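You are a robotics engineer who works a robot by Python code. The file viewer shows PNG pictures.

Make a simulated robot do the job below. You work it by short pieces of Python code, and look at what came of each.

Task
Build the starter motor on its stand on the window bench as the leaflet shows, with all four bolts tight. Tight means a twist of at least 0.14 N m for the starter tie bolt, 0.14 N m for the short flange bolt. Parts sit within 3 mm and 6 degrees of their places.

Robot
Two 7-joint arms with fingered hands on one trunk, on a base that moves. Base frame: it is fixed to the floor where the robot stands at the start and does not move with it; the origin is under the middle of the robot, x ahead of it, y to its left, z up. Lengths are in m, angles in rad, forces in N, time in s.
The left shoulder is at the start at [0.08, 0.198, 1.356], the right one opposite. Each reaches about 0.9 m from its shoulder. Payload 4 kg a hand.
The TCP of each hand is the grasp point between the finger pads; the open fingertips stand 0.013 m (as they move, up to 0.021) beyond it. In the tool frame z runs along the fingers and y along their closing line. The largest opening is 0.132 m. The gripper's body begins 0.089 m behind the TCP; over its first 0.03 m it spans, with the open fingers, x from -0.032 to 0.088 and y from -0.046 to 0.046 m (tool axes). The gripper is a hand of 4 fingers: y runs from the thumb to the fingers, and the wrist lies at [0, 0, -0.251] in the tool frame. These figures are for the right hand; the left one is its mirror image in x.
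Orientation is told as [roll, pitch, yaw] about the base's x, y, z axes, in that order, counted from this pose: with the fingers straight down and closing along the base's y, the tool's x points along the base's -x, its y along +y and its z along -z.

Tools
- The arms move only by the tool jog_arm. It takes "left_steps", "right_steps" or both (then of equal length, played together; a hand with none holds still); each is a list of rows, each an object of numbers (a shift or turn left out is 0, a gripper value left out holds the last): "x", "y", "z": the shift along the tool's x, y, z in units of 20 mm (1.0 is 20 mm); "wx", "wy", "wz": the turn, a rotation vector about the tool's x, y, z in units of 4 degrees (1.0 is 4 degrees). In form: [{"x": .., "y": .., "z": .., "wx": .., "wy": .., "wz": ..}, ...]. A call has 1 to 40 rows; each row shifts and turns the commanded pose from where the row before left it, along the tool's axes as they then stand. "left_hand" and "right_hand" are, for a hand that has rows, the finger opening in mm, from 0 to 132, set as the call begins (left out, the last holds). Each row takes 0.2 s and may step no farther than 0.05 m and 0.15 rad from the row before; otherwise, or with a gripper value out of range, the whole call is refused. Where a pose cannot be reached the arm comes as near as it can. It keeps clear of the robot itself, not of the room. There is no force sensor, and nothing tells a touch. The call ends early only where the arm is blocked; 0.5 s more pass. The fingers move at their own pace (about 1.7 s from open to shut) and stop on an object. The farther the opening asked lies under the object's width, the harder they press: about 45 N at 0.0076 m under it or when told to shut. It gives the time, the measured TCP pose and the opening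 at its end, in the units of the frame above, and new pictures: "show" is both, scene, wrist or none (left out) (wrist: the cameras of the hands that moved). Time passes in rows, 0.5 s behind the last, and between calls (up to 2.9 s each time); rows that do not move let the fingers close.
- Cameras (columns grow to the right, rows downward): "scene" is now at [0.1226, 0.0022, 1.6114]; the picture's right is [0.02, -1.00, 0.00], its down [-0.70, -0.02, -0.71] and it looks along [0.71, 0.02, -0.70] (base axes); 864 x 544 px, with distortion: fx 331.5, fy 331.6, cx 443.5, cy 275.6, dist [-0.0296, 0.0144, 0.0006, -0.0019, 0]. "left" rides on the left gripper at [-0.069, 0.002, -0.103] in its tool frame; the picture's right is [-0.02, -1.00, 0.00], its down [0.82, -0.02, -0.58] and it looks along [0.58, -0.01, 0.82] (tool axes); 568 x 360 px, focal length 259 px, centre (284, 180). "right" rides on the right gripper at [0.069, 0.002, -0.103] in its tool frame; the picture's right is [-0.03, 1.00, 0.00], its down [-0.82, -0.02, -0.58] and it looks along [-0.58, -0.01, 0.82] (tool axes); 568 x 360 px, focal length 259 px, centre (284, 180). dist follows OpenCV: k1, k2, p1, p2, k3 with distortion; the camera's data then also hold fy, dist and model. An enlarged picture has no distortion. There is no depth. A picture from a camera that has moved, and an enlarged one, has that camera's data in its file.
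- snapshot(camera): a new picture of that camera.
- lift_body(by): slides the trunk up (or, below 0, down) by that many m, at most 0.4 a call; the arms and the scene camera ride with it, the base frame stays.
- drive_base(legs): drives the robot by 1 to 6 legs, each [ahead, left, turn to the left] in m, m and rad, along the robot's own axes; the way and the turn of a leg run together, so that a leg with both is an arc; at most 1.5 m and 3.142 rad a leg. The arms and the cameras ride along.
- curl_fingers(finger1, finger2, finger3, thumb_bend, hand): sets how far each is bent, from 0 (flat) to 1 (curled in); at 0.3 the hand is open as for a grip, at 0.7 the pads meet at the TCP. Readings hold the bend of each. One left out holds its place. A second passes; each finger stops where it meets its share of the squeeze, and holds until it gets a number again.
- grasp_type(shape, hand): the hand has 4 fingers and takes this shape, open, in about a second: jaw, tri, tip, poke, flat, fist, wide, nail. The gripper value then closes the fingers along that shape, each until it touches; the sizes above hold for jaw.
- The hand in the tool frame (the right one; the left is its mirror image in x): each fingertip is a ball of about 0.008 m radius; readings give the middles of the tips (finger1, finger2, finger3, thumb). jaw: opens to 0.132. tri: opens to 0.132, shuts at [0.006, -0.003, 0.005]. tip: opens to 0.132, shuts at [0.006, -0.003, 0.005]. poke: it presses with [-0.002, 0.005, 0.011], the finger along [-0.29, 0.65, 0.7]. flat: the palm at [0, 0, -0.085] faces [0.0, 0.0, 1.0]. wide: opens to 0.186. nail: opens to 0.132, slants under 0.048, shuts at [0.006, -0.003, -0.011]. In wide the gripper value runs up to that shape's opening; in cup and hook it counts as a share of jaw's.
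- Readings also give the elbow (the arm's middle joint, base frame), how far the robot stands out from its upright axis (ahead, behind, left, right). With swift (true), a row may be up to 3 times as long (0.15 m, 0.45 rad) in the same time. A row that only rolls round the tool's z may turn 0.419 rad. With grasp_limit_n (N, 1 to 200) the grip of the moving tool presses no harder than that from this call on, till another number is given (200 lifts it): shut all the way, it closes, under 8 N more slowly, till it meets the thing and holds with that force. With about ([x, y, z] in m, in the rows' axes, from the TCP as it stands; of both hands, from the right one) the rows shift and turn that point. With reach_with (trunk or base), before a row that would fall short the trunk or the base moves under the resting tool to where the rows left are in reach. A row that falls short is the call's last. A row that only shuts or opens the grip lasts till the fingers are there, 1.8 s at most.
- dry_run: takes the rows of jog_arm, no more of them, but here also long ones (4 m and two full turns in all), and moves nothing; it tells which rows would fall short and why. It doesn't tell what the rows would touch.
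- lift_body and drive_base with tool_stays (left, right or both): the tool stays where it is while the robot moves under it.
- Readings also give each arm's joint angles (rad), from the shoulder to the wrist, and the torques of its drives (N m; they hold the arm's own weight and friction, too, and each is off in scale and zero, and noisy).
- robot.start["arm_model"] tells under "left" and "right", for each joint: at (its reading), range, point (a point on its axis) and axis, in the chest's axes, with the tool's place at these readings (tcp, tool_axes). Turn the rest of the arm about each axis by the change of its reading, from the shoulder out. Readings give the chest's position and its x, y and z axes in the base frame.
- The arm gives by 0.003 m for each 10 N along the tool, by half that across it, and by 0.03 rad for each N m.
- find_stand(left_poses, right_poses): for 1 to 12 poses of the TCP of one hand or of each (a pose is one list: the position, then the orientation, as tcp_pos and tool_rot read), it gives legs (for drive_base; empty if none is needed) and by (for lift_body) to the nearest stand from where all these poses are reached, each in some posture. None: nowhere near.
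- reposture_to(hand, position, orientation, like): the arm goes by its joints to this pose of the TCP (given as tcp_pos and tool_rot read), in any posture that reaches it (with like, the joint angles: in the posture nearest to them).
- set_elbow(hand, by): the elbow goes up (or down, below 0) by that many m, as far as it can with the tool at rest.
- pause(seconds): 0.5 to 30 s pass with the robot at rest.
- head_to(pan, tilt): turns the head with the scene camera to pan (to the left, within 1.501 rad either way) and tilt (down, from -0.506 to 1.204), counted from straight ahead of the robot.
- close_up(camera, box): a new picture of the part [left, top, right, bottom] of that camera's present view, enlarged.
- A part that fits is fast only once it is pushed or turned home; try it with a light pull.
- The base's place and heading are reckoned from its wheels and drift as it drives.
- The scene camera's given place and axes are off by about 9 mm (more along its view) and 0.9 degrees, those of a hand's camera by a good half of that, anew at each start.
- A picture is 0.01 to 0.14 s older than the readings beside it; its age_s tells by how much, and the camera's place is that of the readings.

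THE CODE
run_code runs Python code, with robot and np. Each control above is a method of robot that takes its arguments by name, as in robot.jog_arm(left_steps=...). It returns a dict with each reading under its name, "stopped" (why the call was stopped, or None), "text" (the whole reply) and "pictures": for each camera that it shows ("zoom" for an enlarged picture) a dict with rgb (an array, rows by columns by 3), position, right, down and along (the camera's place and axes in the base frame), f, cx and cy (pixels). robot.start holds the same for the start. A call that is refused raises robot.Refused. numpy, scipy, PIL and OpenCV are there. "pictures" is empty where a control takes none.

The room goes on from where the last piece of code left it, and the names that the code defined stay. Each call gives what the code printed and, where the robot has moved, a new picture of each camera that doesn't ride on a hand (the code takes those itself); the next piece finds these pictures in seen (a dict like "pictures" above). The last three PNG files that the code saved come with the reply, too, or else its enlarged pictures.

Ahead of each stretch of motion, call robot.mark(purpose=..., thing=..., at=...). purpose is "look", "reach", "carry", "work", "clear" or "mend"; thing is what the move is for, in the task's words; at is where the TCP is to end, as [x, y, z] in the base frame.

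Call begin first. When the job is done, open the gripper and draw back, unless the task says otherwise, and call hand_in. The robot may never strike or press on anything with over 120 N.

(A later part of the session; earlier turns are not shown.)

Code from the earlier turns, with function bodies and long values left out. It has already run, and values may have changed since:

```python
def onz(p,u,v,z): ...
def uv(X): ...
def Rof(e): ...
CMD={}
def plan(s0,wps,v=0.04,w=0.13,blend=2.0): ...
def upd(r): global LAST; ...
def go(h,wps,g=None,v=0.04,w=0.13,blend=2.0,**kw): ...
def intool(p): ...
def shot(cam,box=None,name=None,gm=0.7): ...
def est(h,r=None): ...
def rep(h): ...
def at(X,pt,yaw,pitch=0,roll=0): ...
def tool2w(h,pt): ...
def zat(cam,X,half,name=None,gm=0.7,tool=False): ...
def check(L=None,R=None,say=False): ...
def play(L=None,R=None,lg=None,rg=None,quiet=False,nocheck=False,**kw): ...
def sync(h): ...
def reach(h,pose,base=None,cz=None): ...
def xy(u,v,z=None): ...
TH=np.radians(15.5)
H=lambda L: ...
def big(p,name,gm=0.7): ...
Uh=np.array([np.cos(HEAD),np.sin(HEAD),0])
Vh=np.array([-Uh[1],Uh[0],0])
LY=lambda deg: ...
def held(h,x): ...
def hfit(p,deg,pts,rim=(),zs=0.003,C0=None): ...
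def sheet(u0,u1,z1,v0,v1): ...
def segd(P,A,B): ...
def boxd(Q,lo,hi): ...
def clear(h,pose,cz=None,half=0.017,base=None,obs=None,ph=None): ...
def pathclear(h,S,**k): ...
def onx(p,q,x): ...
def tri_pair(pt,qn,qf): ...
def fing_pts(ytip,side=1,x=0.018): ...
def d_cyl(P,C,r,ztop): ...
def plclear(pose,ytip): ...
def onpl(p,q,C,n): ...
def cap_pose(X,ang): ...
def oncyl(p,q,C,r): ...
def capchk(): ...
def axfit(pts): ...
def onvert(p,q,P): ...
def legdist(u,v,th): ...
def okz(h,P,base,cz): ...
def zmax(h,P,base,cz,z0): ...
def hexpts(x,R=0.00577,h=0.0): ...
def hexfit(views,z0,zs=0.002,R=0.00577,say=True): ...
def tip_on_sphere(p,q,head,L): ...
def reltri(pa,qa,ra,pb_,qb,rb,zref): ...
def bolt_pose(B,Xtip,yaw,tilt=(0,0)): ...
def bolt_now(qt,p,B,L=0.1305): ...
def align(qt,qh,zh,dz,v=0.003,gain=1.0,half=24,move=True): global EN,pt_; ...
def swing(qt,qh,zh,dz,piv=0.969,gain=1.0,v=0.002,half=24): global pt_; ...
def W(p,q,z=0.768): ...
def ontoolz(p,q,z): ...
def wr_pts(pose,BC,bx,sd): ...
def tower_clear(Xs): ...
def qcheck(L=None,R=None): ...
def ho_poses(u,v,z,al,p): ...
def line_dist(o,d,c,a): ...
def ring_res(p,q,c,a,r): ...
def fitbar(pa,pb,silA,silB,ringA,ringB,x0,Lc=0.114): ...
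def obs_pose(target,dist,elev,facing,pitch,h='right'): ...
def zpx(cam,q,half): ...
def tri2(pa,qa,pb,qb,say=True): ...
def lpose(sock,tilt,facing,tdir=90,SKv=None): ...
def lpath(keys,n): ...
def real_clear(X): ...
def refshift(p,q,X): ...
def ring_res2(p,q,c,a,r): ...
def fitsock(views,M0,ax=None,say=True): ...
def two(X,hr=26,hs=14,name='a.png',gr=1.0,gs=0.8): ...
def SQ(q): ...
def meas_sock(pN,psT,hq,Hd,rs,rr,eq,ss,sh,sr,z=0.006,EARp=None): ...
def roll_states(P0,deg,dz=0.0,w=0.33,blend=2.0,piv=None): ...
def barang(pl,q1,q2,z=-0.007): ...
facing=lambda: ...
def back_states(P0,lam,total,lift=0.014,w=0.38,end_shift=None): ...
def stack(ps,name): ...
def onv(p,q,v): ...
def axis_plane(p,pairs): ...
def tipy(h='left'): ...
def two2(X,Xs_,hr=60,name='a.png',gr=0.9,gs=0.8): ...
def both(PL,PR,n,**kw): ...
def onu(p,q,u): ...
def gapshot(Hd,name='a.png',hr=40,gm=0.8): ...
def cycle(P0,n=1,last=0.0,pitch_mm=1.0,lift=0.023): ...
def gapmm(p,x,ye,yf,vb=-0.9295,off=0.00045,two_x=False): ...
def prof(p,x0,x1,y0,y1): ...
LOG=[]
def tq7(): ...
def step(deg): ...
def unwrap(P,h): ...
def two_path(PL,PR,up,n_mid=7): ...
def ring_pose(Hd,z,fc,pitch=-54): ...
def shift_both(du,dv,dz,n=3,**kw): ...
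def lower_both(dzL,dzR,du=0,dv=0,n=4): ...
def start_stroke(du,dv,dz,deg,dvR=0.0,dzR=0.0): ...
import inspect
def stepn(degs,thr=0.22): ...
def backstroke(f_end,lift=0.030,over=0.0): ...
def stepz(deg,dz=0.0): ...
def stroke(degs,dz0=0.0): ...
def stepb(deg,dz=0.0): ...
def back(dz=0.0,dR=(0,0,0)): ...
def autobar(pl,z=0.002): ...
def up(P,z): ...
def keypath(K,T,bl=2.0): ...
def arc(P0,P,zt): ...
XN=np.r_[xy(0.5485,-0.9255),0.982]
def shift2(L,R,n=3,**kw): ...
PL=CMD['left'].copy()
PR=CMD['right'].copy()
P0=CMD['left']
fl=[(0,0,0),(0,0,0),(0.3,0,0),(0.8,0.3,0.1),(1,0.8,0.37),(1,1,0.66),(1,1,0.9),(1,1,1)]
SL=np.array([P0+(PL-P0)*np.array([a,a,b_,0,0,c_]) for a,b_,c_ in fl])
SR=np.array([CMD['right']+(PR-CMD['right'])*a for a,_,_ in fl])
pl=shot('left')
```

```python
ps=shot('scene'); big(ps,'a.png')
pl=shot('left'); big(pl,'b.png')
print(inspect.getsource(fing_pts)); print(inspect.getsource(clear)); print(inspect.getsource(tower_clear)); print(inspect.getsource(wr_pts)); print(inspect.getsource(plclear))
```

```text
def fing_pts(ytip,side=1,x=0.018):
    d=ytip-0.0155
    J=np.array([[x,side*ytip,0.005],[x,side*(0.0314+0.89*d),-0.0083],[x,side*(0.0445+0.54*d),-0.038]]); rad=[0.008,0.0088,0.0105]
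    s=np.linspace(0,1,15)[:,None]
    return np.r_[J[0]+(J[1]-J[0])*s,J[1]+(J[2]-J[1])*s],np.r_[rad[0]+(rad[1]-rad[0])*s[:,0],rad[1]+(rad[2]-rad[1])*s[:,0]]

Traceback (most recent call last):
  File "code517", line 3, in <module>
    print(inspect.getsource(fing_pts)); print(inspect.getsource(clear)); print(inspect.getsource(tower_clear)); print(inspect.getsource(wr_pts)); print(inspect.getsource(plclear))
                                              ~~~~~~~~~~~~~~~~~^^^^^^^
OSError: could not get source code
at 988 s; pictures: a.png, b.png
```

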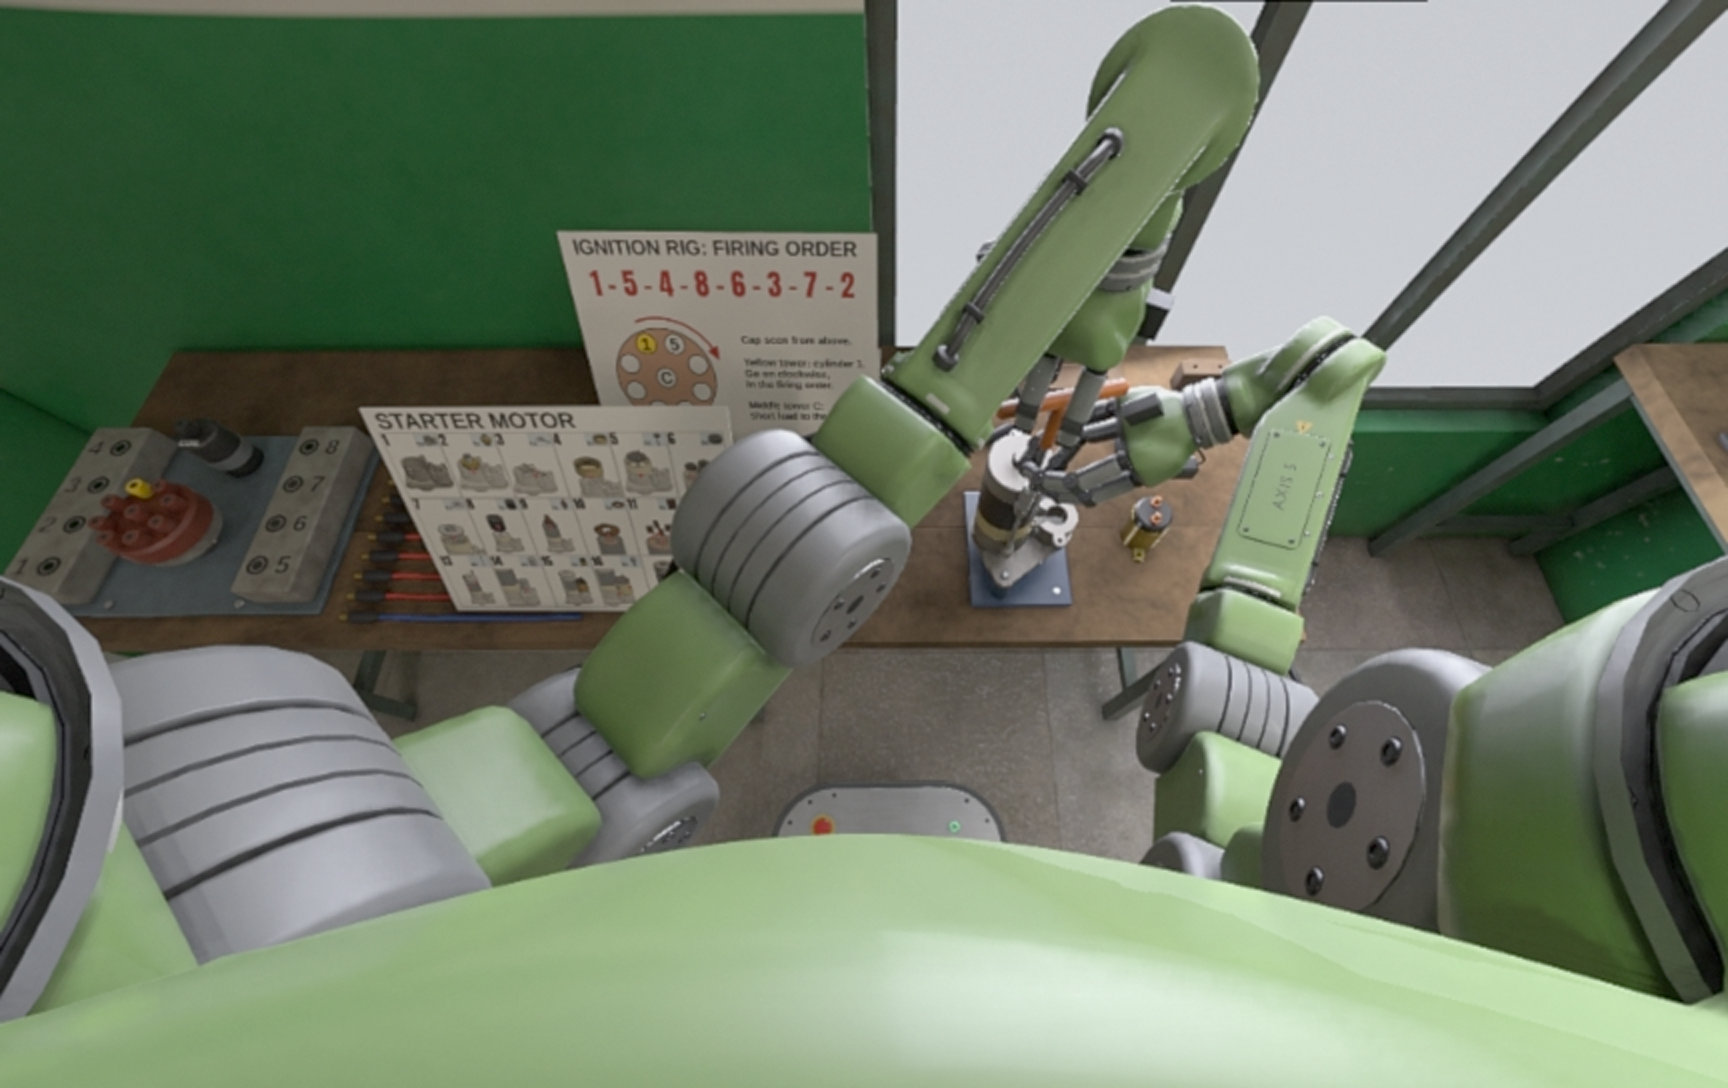

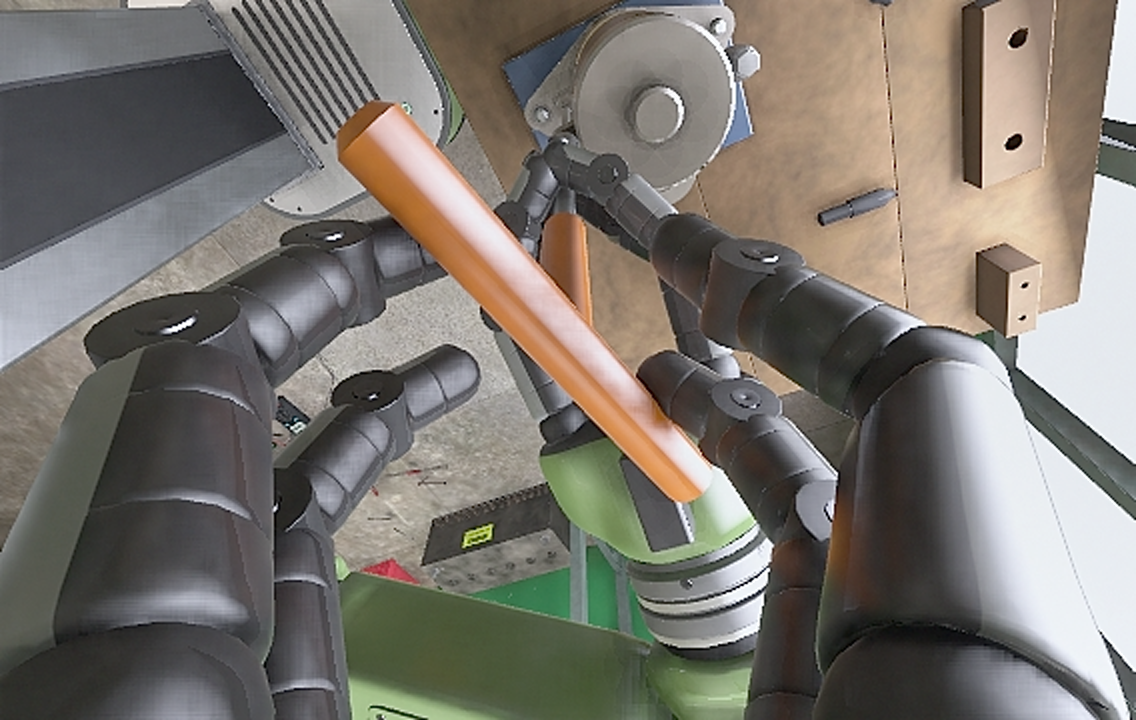

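```python
FP=np.array([-0.018,0,0.005])
def rp(u,v,z,fc,pitch,pt=FP,roll=0): return at(np.r_[xy(u,v),z],pt,TH+np.radians(fc),pitch=np.radians(pitch),roll=np.radians(roll))
def lp(u,v,z,fc): return np.r_[xy(u,v),z,0,0,LY(fc)]
tests={'plunger':rp(0.646,-0.685,0.79,90,-9),'over':rp(0.62,-0.92,1.06,90,-9),'bore':rp(0.5945,-0.9943,0.873,90,-9),'sol':rp(0.624,-1.155,0.82,90,0,[0,0,0.005]),
'solset':rp(0.5945,-0.9943,0.92,90,0,[0,0,0.005]),'b1':rp(0.523,-1.26,0.783,90,-10),'b2':rp(0.523,-1.295,0.783,90,-10),'nearear':rp(0.5574,-0.9943,0.885,5,-10),'farear':rp(0.6315,-0.9945,0.885,175,-10),
'ringN':ring_pose(xy(0.5574,-0.9943),0.938,62),'ringF':ring_pose(xy(0.6315,-0.9945),0.938,117)}
for k,P in tests.items(): print(k,[reach('right',P,cz=cz) for cz in (1.43,1.38,1.33)])
for k,P in {'park':lp(0.76,-0.52,1.08,0),'park2':lp(0.72,-0.54,1.12,0),'N':lp(0.5574,-0.9943,1.06,0),'F':lp(0.6315,-0.9945,1.06,0)}.items(): print(k,[reach('left',P,cz=cz) for cz in (1.43,1.38,1.33)])
# sign: top edge rays
for q in ((558,231),(877,234)):
    for z in (1.0,1.03,1.06): print(q,z,uv(onz(ps,*H([q])[0],z)))
for q in ((360,407),(729,407)): print('leaflet',uv(onz(ps,*H([q])[0],1.03)))
```

```text
plunger [(25, np.float64(0.52), None), (25, np.float64(0.52), (-29, -16)), (25, np.float64(0.52), (-21, -5))]
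over [(-2, np.float64(0.445), (6, 20)), (-2, np.float64(0.445), (14, 20)), (-2, np.float64(0.445), None)]
bore [(-12, np.float64(0.428), (-22, 2)), (-12, np.float64(0.428), (-16, 11)), (-12, np.float64(0.428), (-8, 18))]
sol [(-23, np.float64(0.488), (-29, -14)), (-23, np.float64(0.488), (-22, -4)), (-23, np.float64(0.488), (-16, 6))]
solset [(-4, np.float64(0.42), (-16, 12)), (-4, np.float64(0.42), (-6, 20)), (-4, np.float64(0.42), (4, 20))]
b1 [(-46, np.float64(0.5), (-47, -29)), (-46, np.float64(0.5), (-29, -14)), (-46, np.float64(0.5), (-22, -4))]
b2 [(-48, np.float64(0.525), None), (-48, np.float64(0.525), (-32, -20)), (-48, np.float64(0.525), (-23, -8))]
nearear [(-6, np.float64(0.322), (-17, 8)), (-6, np.float64(0.322), (-7, 17)), (-6, np.float64(0.322), (2, 27))]
farear [(-4, np.float64(0.519), (-22, -6)), (-4, np.float64(0.519), (-15, 3)), (-4, np.float64(0.519), (-9, 10))]
ringN [(-37, np.float64(0.356), (-29, -2)), (-37, np.float64(0.356), (-19, 7)), (-37, np.float64(0.356), (-8, 16))]
ringF [(-21, np.float64(0.593), None), (-21, np.float64(0.593), None), (-21, np.float64(0.593), (-30, -21))]
park [(5, np.float64(0.584), (-2, 15)), (5, np.float64(0.584), (4, 20)), (5, np.float64(0.584), (9, 20))]
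park2 [(3, np.float64(0.543), (6, 20)), (3, np.float64(0.543), (11, 20)), (3, np.float64(0.543), (17, 20))]
N [(-48, np.float64(0.571), (-3, 15)), (-48, np.float64(0.571), (3, 20)), (-48, np.float64(0.571), (8, 20))]
F [(-43, np.float64(0.623), (-10, 1)), (-43, np.float64(0.623), (-4, 8)), (-43, np.float64(0.623), (2, 14))]
(558, 231) 1.0 [ 0.9626 -0.3255  1.    ]
(558, 231) 1.03 [ 0.9265 -0.3465  1.03  ]
(558, 231) 1.06 [ 0.8905 -0.3675  1.06  ]
(877, 234) 1.0 [ 0.9521 -0.759   1.    ]
(877, 234) 1.03 [ 0.9165 -0.7596  1.03  ]
(877, 234) 1.06 [ 0.881  -0.7602  1.06  ]
leaflet [ 0.6506 -0.1787  1.03  ]
leaflet [ 0.6463 -0.5953  1.03  ]
at 988 s; pictures: none, as the robot has not moved
```

```python
for z in (0.0,0.002): ang=barang(pl,(360,126),(693,490),z)
p=intool(pl); C=(ontoolz(p,(360,126),0.001)+ontoolz(p,(693,490),0.001))/2; Cw=tool2w('left',C); print(uv(Cw),uv(est('left')[:3]),uv(CMD['left'][:3]))
P=CMD['left'].copy(); P[:3]+=np.r_[(Cw-est('left')[:3])[:2]*0.6,0]; P[2]=CMD['left'][2]-0.0055; P[5]+=np.radians(-ang+3)
robot.mark(purpose='reach',thing='socket wrench',at=[float(x) for x in P[:3]])
P0=CMD['left']; S=np.array([P0+(P-P0)*np.array([a,a,b_,0,0,c_]) for a,b_,c_ in ((0.1,0,0.3),(0.5,0.2,0.7),(0.9,0.7,0.95),(1,1,1))])
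play(L=S,R=np.array([CMD['right']]),quiet=True,swift=True)
print(facing(),uv(est('left')[:3]),uv(est('right')[:3]))
pl=shot('left'); big(pl,'a.png')
```

```text
bar centre [ 5.3 -1.7  0. ] len 121.1 angle about tool z -38.5
bar centre [ 6.7 -1.7  2. ] len 123.5 angle about tool z -38.5
[ 0.549  -0.9324  1.1621] [ 0.5501 -0.9263  1.1631] [ 0.549  -0.9273  1.166 ]
-75.44107808125099 [ 0.5465 -0.931   1.1588] [ 0.548  -0.9317  1.0457]
at 990 s; pictures: scene, a.png
```

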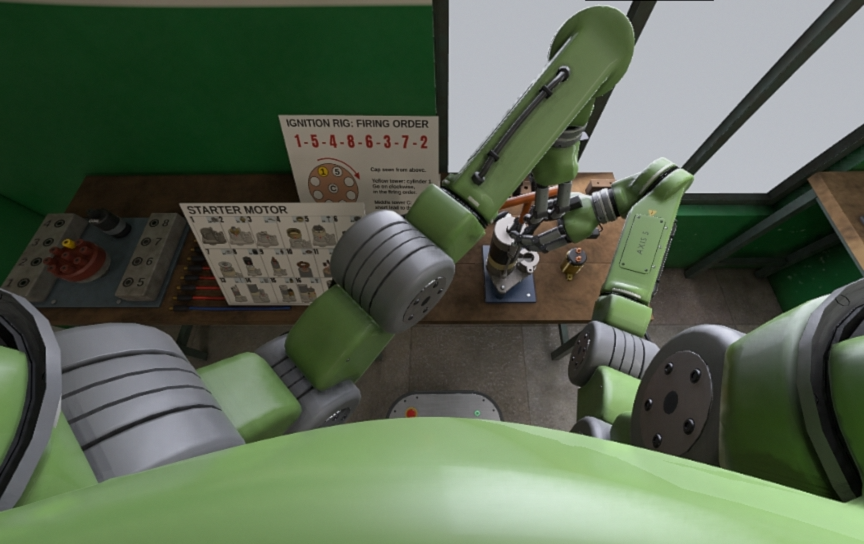

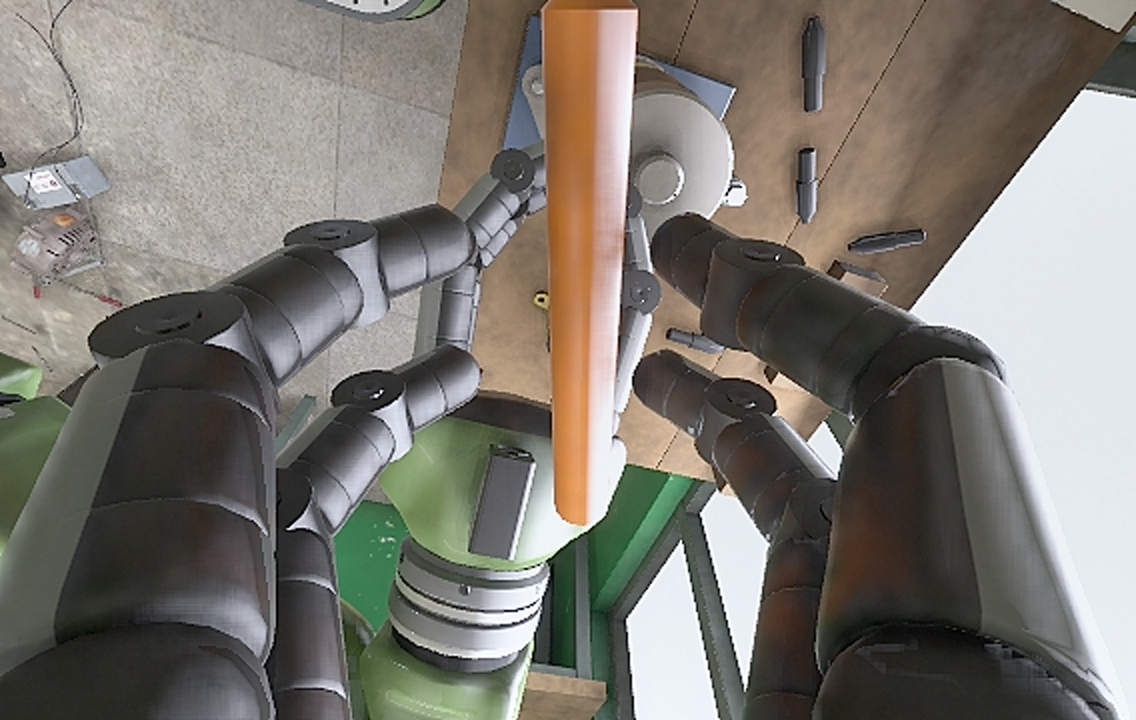

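```python
P=CMD['left'].copy(); P[:3]+=Rof(P[3:])@np.array([0,-0.002,0.0])
play(L=np.array([P]*6),R=np.array([CMD['right']]),lg=3,quiet=True)
print(tipy())
pl=shot('left'); big(pl,'b.png')
if max(np.abs(tipy()))<12.5:
    robot.mark(purpose='carry',thing='socket wrench',at=[float(x) for x in CMD['left'][:3]+[0,0,0.04]])
    z=np.array([0.002,0.007,0.015,0.025,0.034,0.04])
    play(L=up(CMD['left'],z),R=up(CMD['right'],z*0.92),quiet=True)
    print(tipy(),tipy('right'),uv(est('left')[:3]),uv(est('right')[:3]))
    pl=shot('left'); big(pl,'b.png')
    b=zat('scene',np.r_[xy(0.57,-0.93),0.99],30); big(b,'a.png',0.7)
```

```text
[5.1, 3.0, -3.6, -6.2]
[8.9, 10.1, -7.1, -9.0] [3.5, 3.9, -3.3, -2.7] [ 0.5515 -0.9297  1.2001] [ 0.5512 -0.931   1.0835]
at 995 s; pictures: scene, b.png, a.png
```

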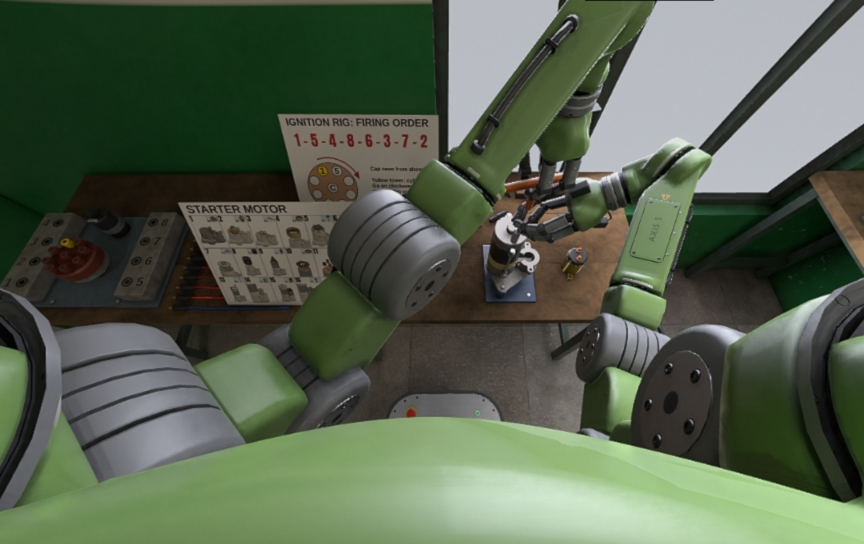

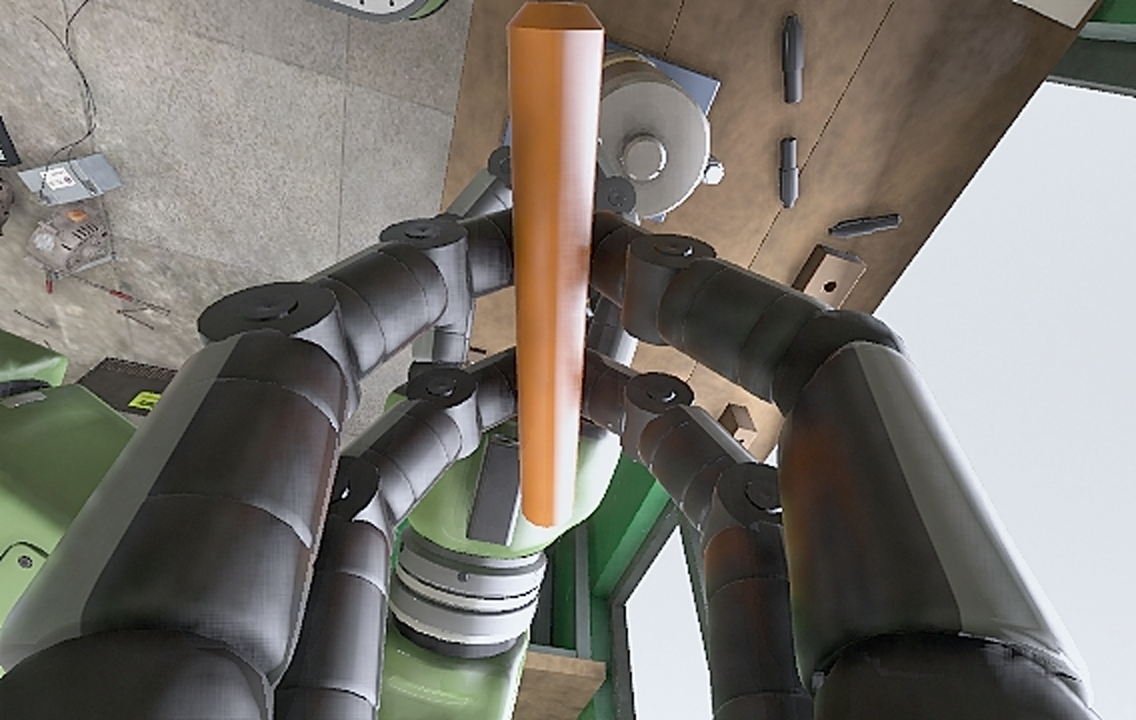

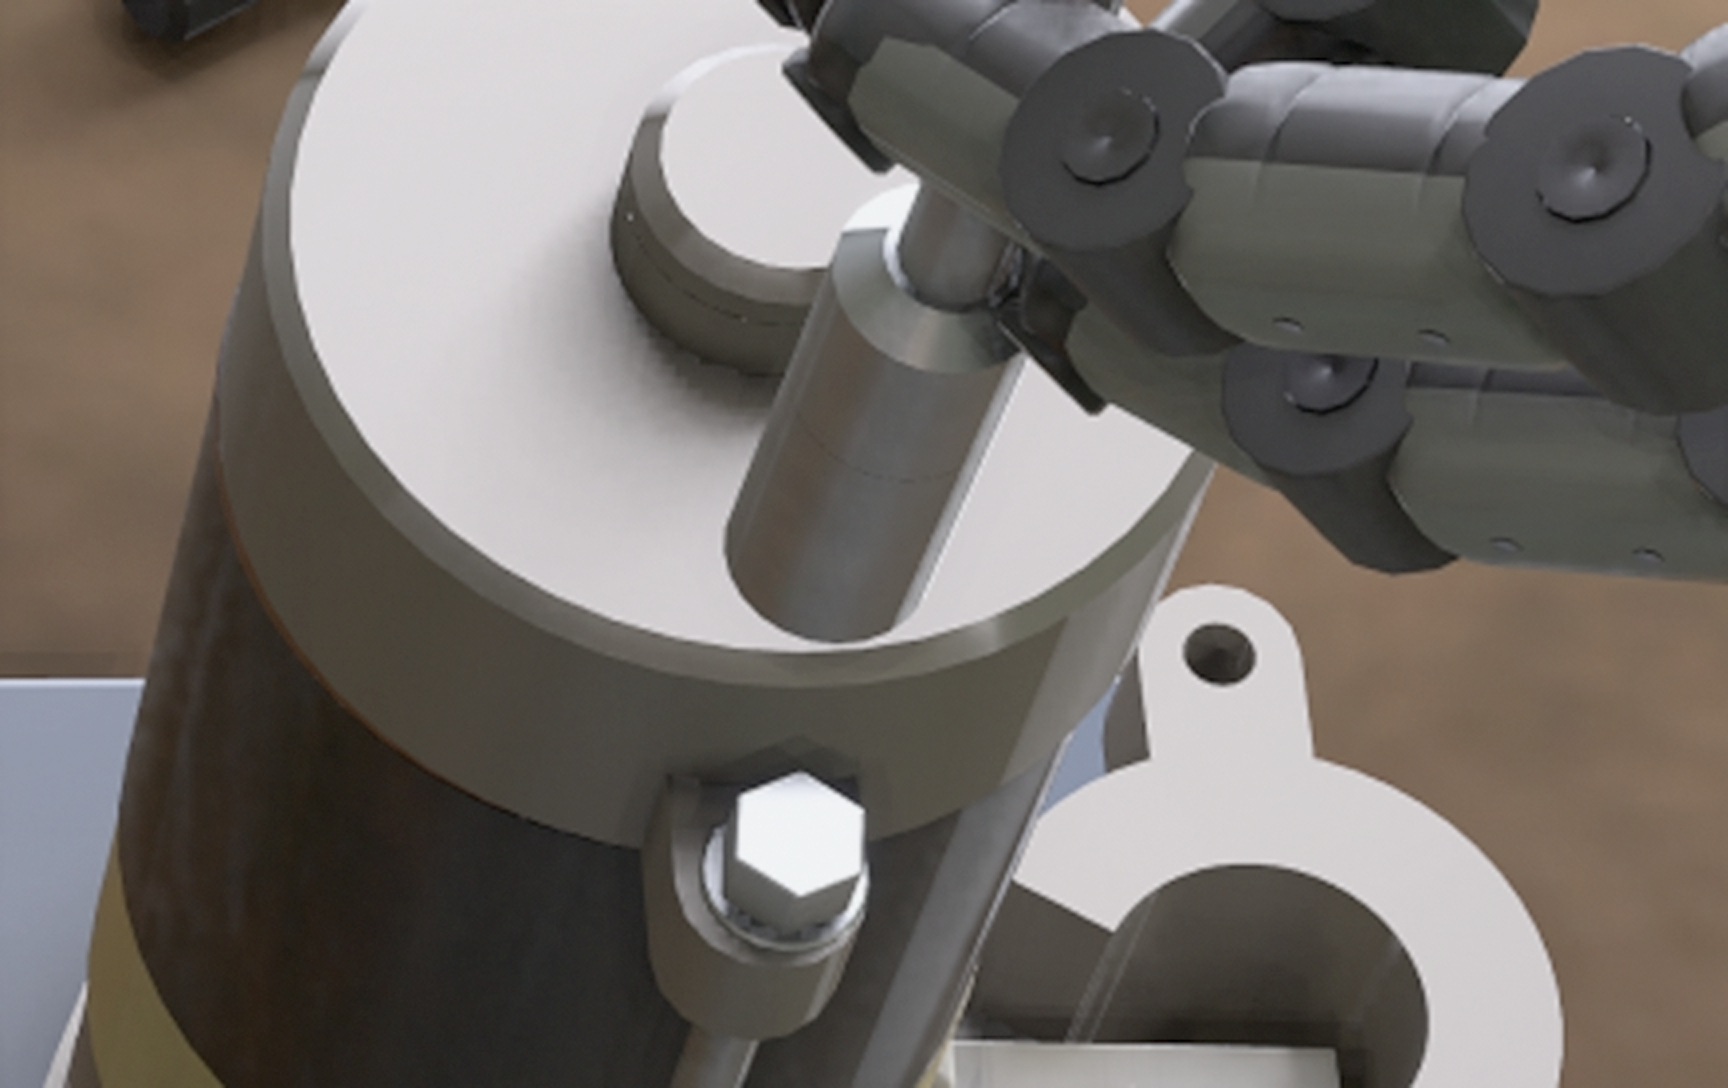

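```python
fL=facing()
def lp(u,v,z,fc): return unwrap(np.r_[xy(u,v),z,0,0,LY(fc)],'left')
KL=[CMD['left'],CMD['left'],lp(0.58,-0.865,1.205,fL),lp(0.745,-0.67,1.185,fL),lp(0.755,-0.53,1.165,fL)]
SL=keypath(KL,[0,2.5,5.3,13.3,18],bl=3.0)
R0=CMD['right']; PH=unwrap(rp(0.646,-0.685,0.895,90,-9),'right')
KR=[R0,R0,unwrap(rp(0.60,-0.81,1.06,90,-35),'right'),unwrap(rp(0.64,-0.71,0.97,90,-16),'right'),PH]
SR=keypath(KR,[0,9,13,17,20],bl=2.5)
n=max(len(SL),len(SR)); SL=np.vstack([SL]+[SL[-1:]]*(n-len(SL))); SR=np.vstack([SR]+[SR[-1:]]*(n-len(SR)))
print(n,np.linalg.norm(np.diff(SL[:,:3],axis=0),axis=1).max(),np.linalg.norm(np.diff(SR[:,:3],axis=0),axis=1).max(),np.abs(np.diff(SR[:,4])).max())
print(check(L=SL,R=SR,say=True))
# general hand model and obstacles
def hand_pts(ytip,h='right'):
    P=[];r=[]
    for x in (0.018,-0.018):
        for s in (1,-1):
            a,b=fing_pts(ytip,s,x); P+=list(a); r+=list(b+0.001)
            e=a[-1]; base=np.array([x,s*0.030,-0.088])
            for t in np.linspace(0.1,1,8): P.append(e+(base-e)*t); r.append(0.0125)
            P.append([x,s*(ytip+0.002),0.0135]); r.append(0.002)
    m=1 if h=='right' else -1
    for z in (-0.099,-0.115,-0.135):
        for x in np.linspace(-0.025,0.025,5):
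            for y in np.linspace(-0.038,0.038,7): P.append([x,y,z]); r.append(0.011)
        P.append([-0.045*m,0,z-0.008]); r.append(0.011)
    for x in (0.05,0.065,0.08):
        for z in (-0.108,-0.125):
            for y in (-0.01,0.01): P.append([x*m,y,z]); r.append(0.013)
    for z in np.linspace(-0.15,-0.32,9): P.append([0,0,z]); r.append(0.042)
    return np.array(P),np.array(r)
S0=np.array([0.5945,-0.9943])
OBS={'tower':(0.597,-0.9255,0.0395,0.76,0.989),'knob':(0.597,-0.9255,0.013,0.76,1.004),'tieN':(0.5485,-0.9255,0.0035,0.76,0.98),'tieF':(0.6457,-0.9255,0.0035,0.76,0.98),
'earN':(0.5485,-0.9255,0.008,0.955,0.98),'earF':(0.6457,-0.9255,0.008,0.955,0.98),'flange':(S0[0],S0[1],0.024,0.76,0.861),'fN':(S0[0]-0.0371,S0[1],0.007,0.85,0.861),'fF':(S0[0]+0.0371,S0[1],0.007,0.85,0.861),
'sol':(0.624,-1.155,0.027,0.76,0.85)}
def clr(P,ytip,h='right',skip=(),obs=None):
    pts,r=hand_pts(ytip,h); Wd=P[:3]+pts@Rof(P[3:]).T; u=Wd@Uh; v=Wd@Vh; z=Wd[:,2]; out={}
    for k,(cu,cv,R,z0,z1) in (obs or OBS).items():
        if k in skip: continue
        dr=np.hypot(u-cu,v-cv)-R; dz=np.maximum(z-z1,z0-z)
        d=np.where((dr<0)&(dz<0),np.maximum(dr,dz),np.hypot(np.maximum(dr,0),np.maximum(dz,0)))-r; out[k]=round(d.min()*1000,1)
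    out['bench']=round((z-r-0.76).min()*1000,1)
    return out
def pclr(S,ytip,h='right',lim=25,**k):
    w={}
    for i,P in enumerate(S):
        for a,d in clr(P,ytip,h,**k).items():
            if d<lim and (a not in w or d<w[a][0]): w[a]=(float(d),i)
    return w
print(pclr(SR,0.029))
```

```text
23 0.03202781993829753 0.03311253059516972 0.08088111167778611
every row is in reach
left fingertips at the last pose, as now bent (base frame): [[0.854, -0.297, 1.156], [0.871, -0.329, 1.156], [0.886, -0.32, 1.156], [0.869, -0.288, 1.156]]
right fingertips at the last pose, as now bent (base frame): [[0.812, -0.52, 0.885], [0.803, -0.486, 0.893], [0.811, -0.484, 0.891], [0.82, -0.519, 0.887]]
True
{}
at 995 s; pictures: scene
```

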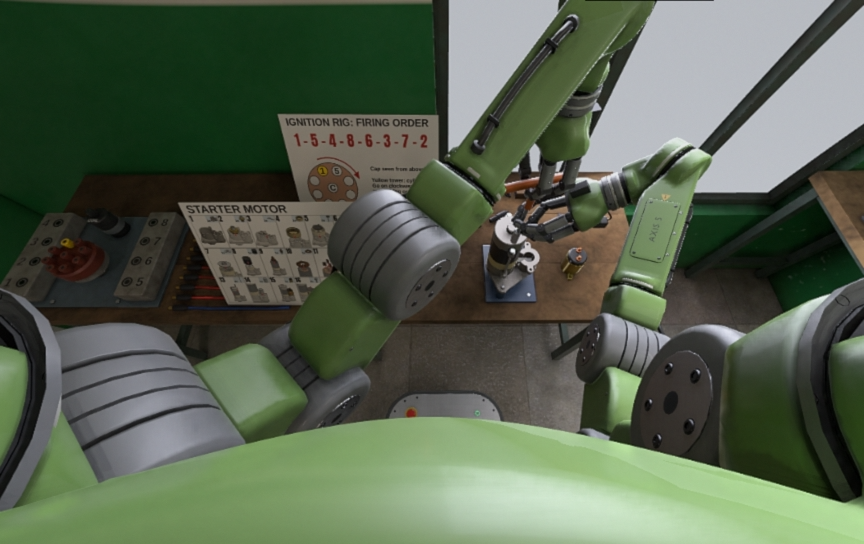

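```python
robot.mark(purpose='reach',thing='plunger',at=[float(x) for x in PH[:3]])
play(L=SL,R=SR,rg=42)
r=upd(robot.lift_body(by=-0.06)); sync('left'); sync('right'); rep('left'); rep('right')
print(uv(est('left')[:3]),uv(tool2w('right',FP)),tipy(),tipy('right'))
pr=shot('right'); big(pr,'a.png',0.9)
pl=shot('left'); big(pl,'b.png')
```

```text
left t 1001.2 pos [ 0.8687 -0.3055  1.1601] rot [0.0039 0.0029 2.0971] err mm [-0.4  3.4 -4.9] mrad [4. 3. 1.] grip 0.003
   q [0.079, 0.745, 0.892, 0.333, 1.059, -2.59, -1.904] tq [0.23, 19.03, 14.11, 6.62, -0.01, 0.05, 0.03] elbow [0.5881, -0.4078, 1.3288] chest z 1.4042
right t 1001.2 pos [ 0.812  -0.5025  0.8946] rot [ 0.0023 -0.1579  1.8379] err mm [ 1.5  2.9 -2.5] mrad [ 2. -1. -3.] grip 0.0413
   q [-0.45, 0.361, 0.508, 0.749, 2.684, 1.878, -0.148] tq [-0.99, 15.18, 12.27, 5.45, 0.15, 0.03, 0.0] elbow [0.5897, -0.7467, 1.1665] chest z 1.4042
left t 1002.5 pos [ 0.869  -0.3047  1.1007] rot [0.0022 0.0028 2.097 ] err mm [0. 0. 0.] mrad [0. 0. 0.] grip 0.0027
   q [0.079, 0.738, 0.883, 0.344, 1.047, -2.576, -1.916] tq [0.37, 19.71, 14.33, 6.69, -0.02, 0.1, -0.03] elbow [0.5871, -0.4055, 1.2699] chest z 1.3497
right t 1002.5 pos [ 0.8128 -0.5021  0.8366] rot [ 0.0027 -0.1585  1.8376] err mm [0. 0. 0.] mrad [0. 0. 0.] grip 0.0413
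   q [-0.449, 0.377, 0.473, 0.761, 2.69, 1.869, -0.145] tq [-0.35, 15.15, 12.05, 5.03, 0.28, -0.06, 0.04] elbow [0.5894, -0.7442, 1.1058] chest z 1.3497
[ 0.756  -0.5258  1.1007] [ 0.6491 -0.6825  0.8345] [9.3, 9.3, -10.0, -9.0] [28.9, 29.5, -29.7, -28.8]
at 1003 s; pictures: scene, a.png, b.png
```

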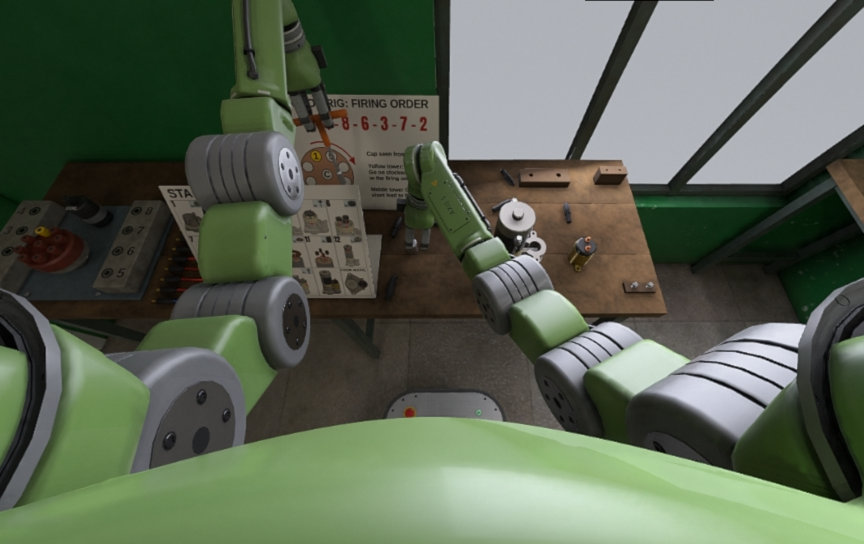

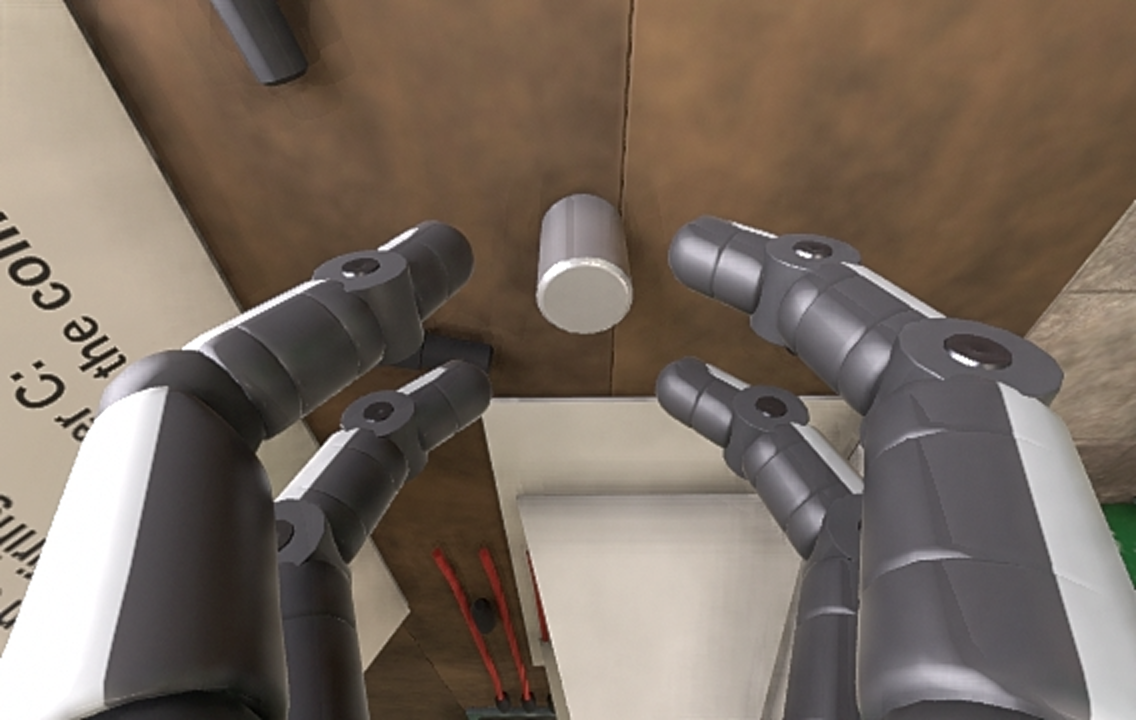

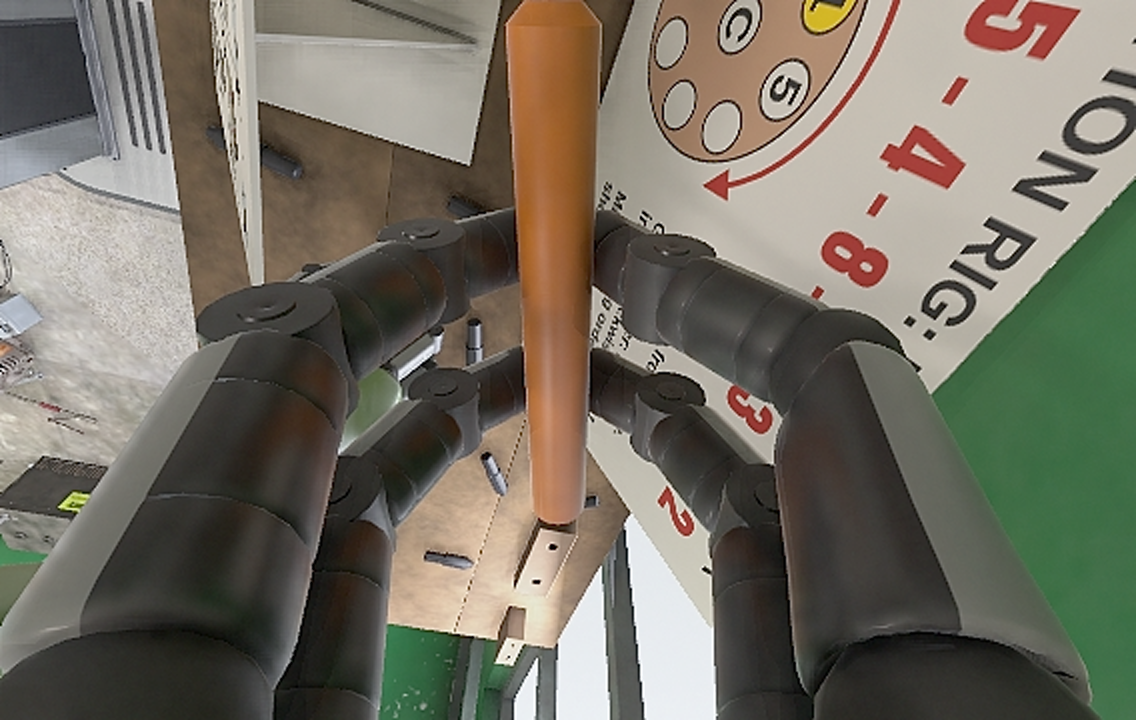

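```python
z1=zpx('right',(584,265),60); big(z1,'a.png',0.9)
sS=zat('scene',np.r_[xy(0.624,-1.155),0.81],30); big(sS,'b.png',0.7)
sB=zat('scene',np.r_[xy(0.523,-1.278),0.785],24); big(sB,'c.png',0.7)
```

```text
at 1003 s; pictures: a.png, b.png, c.png
```

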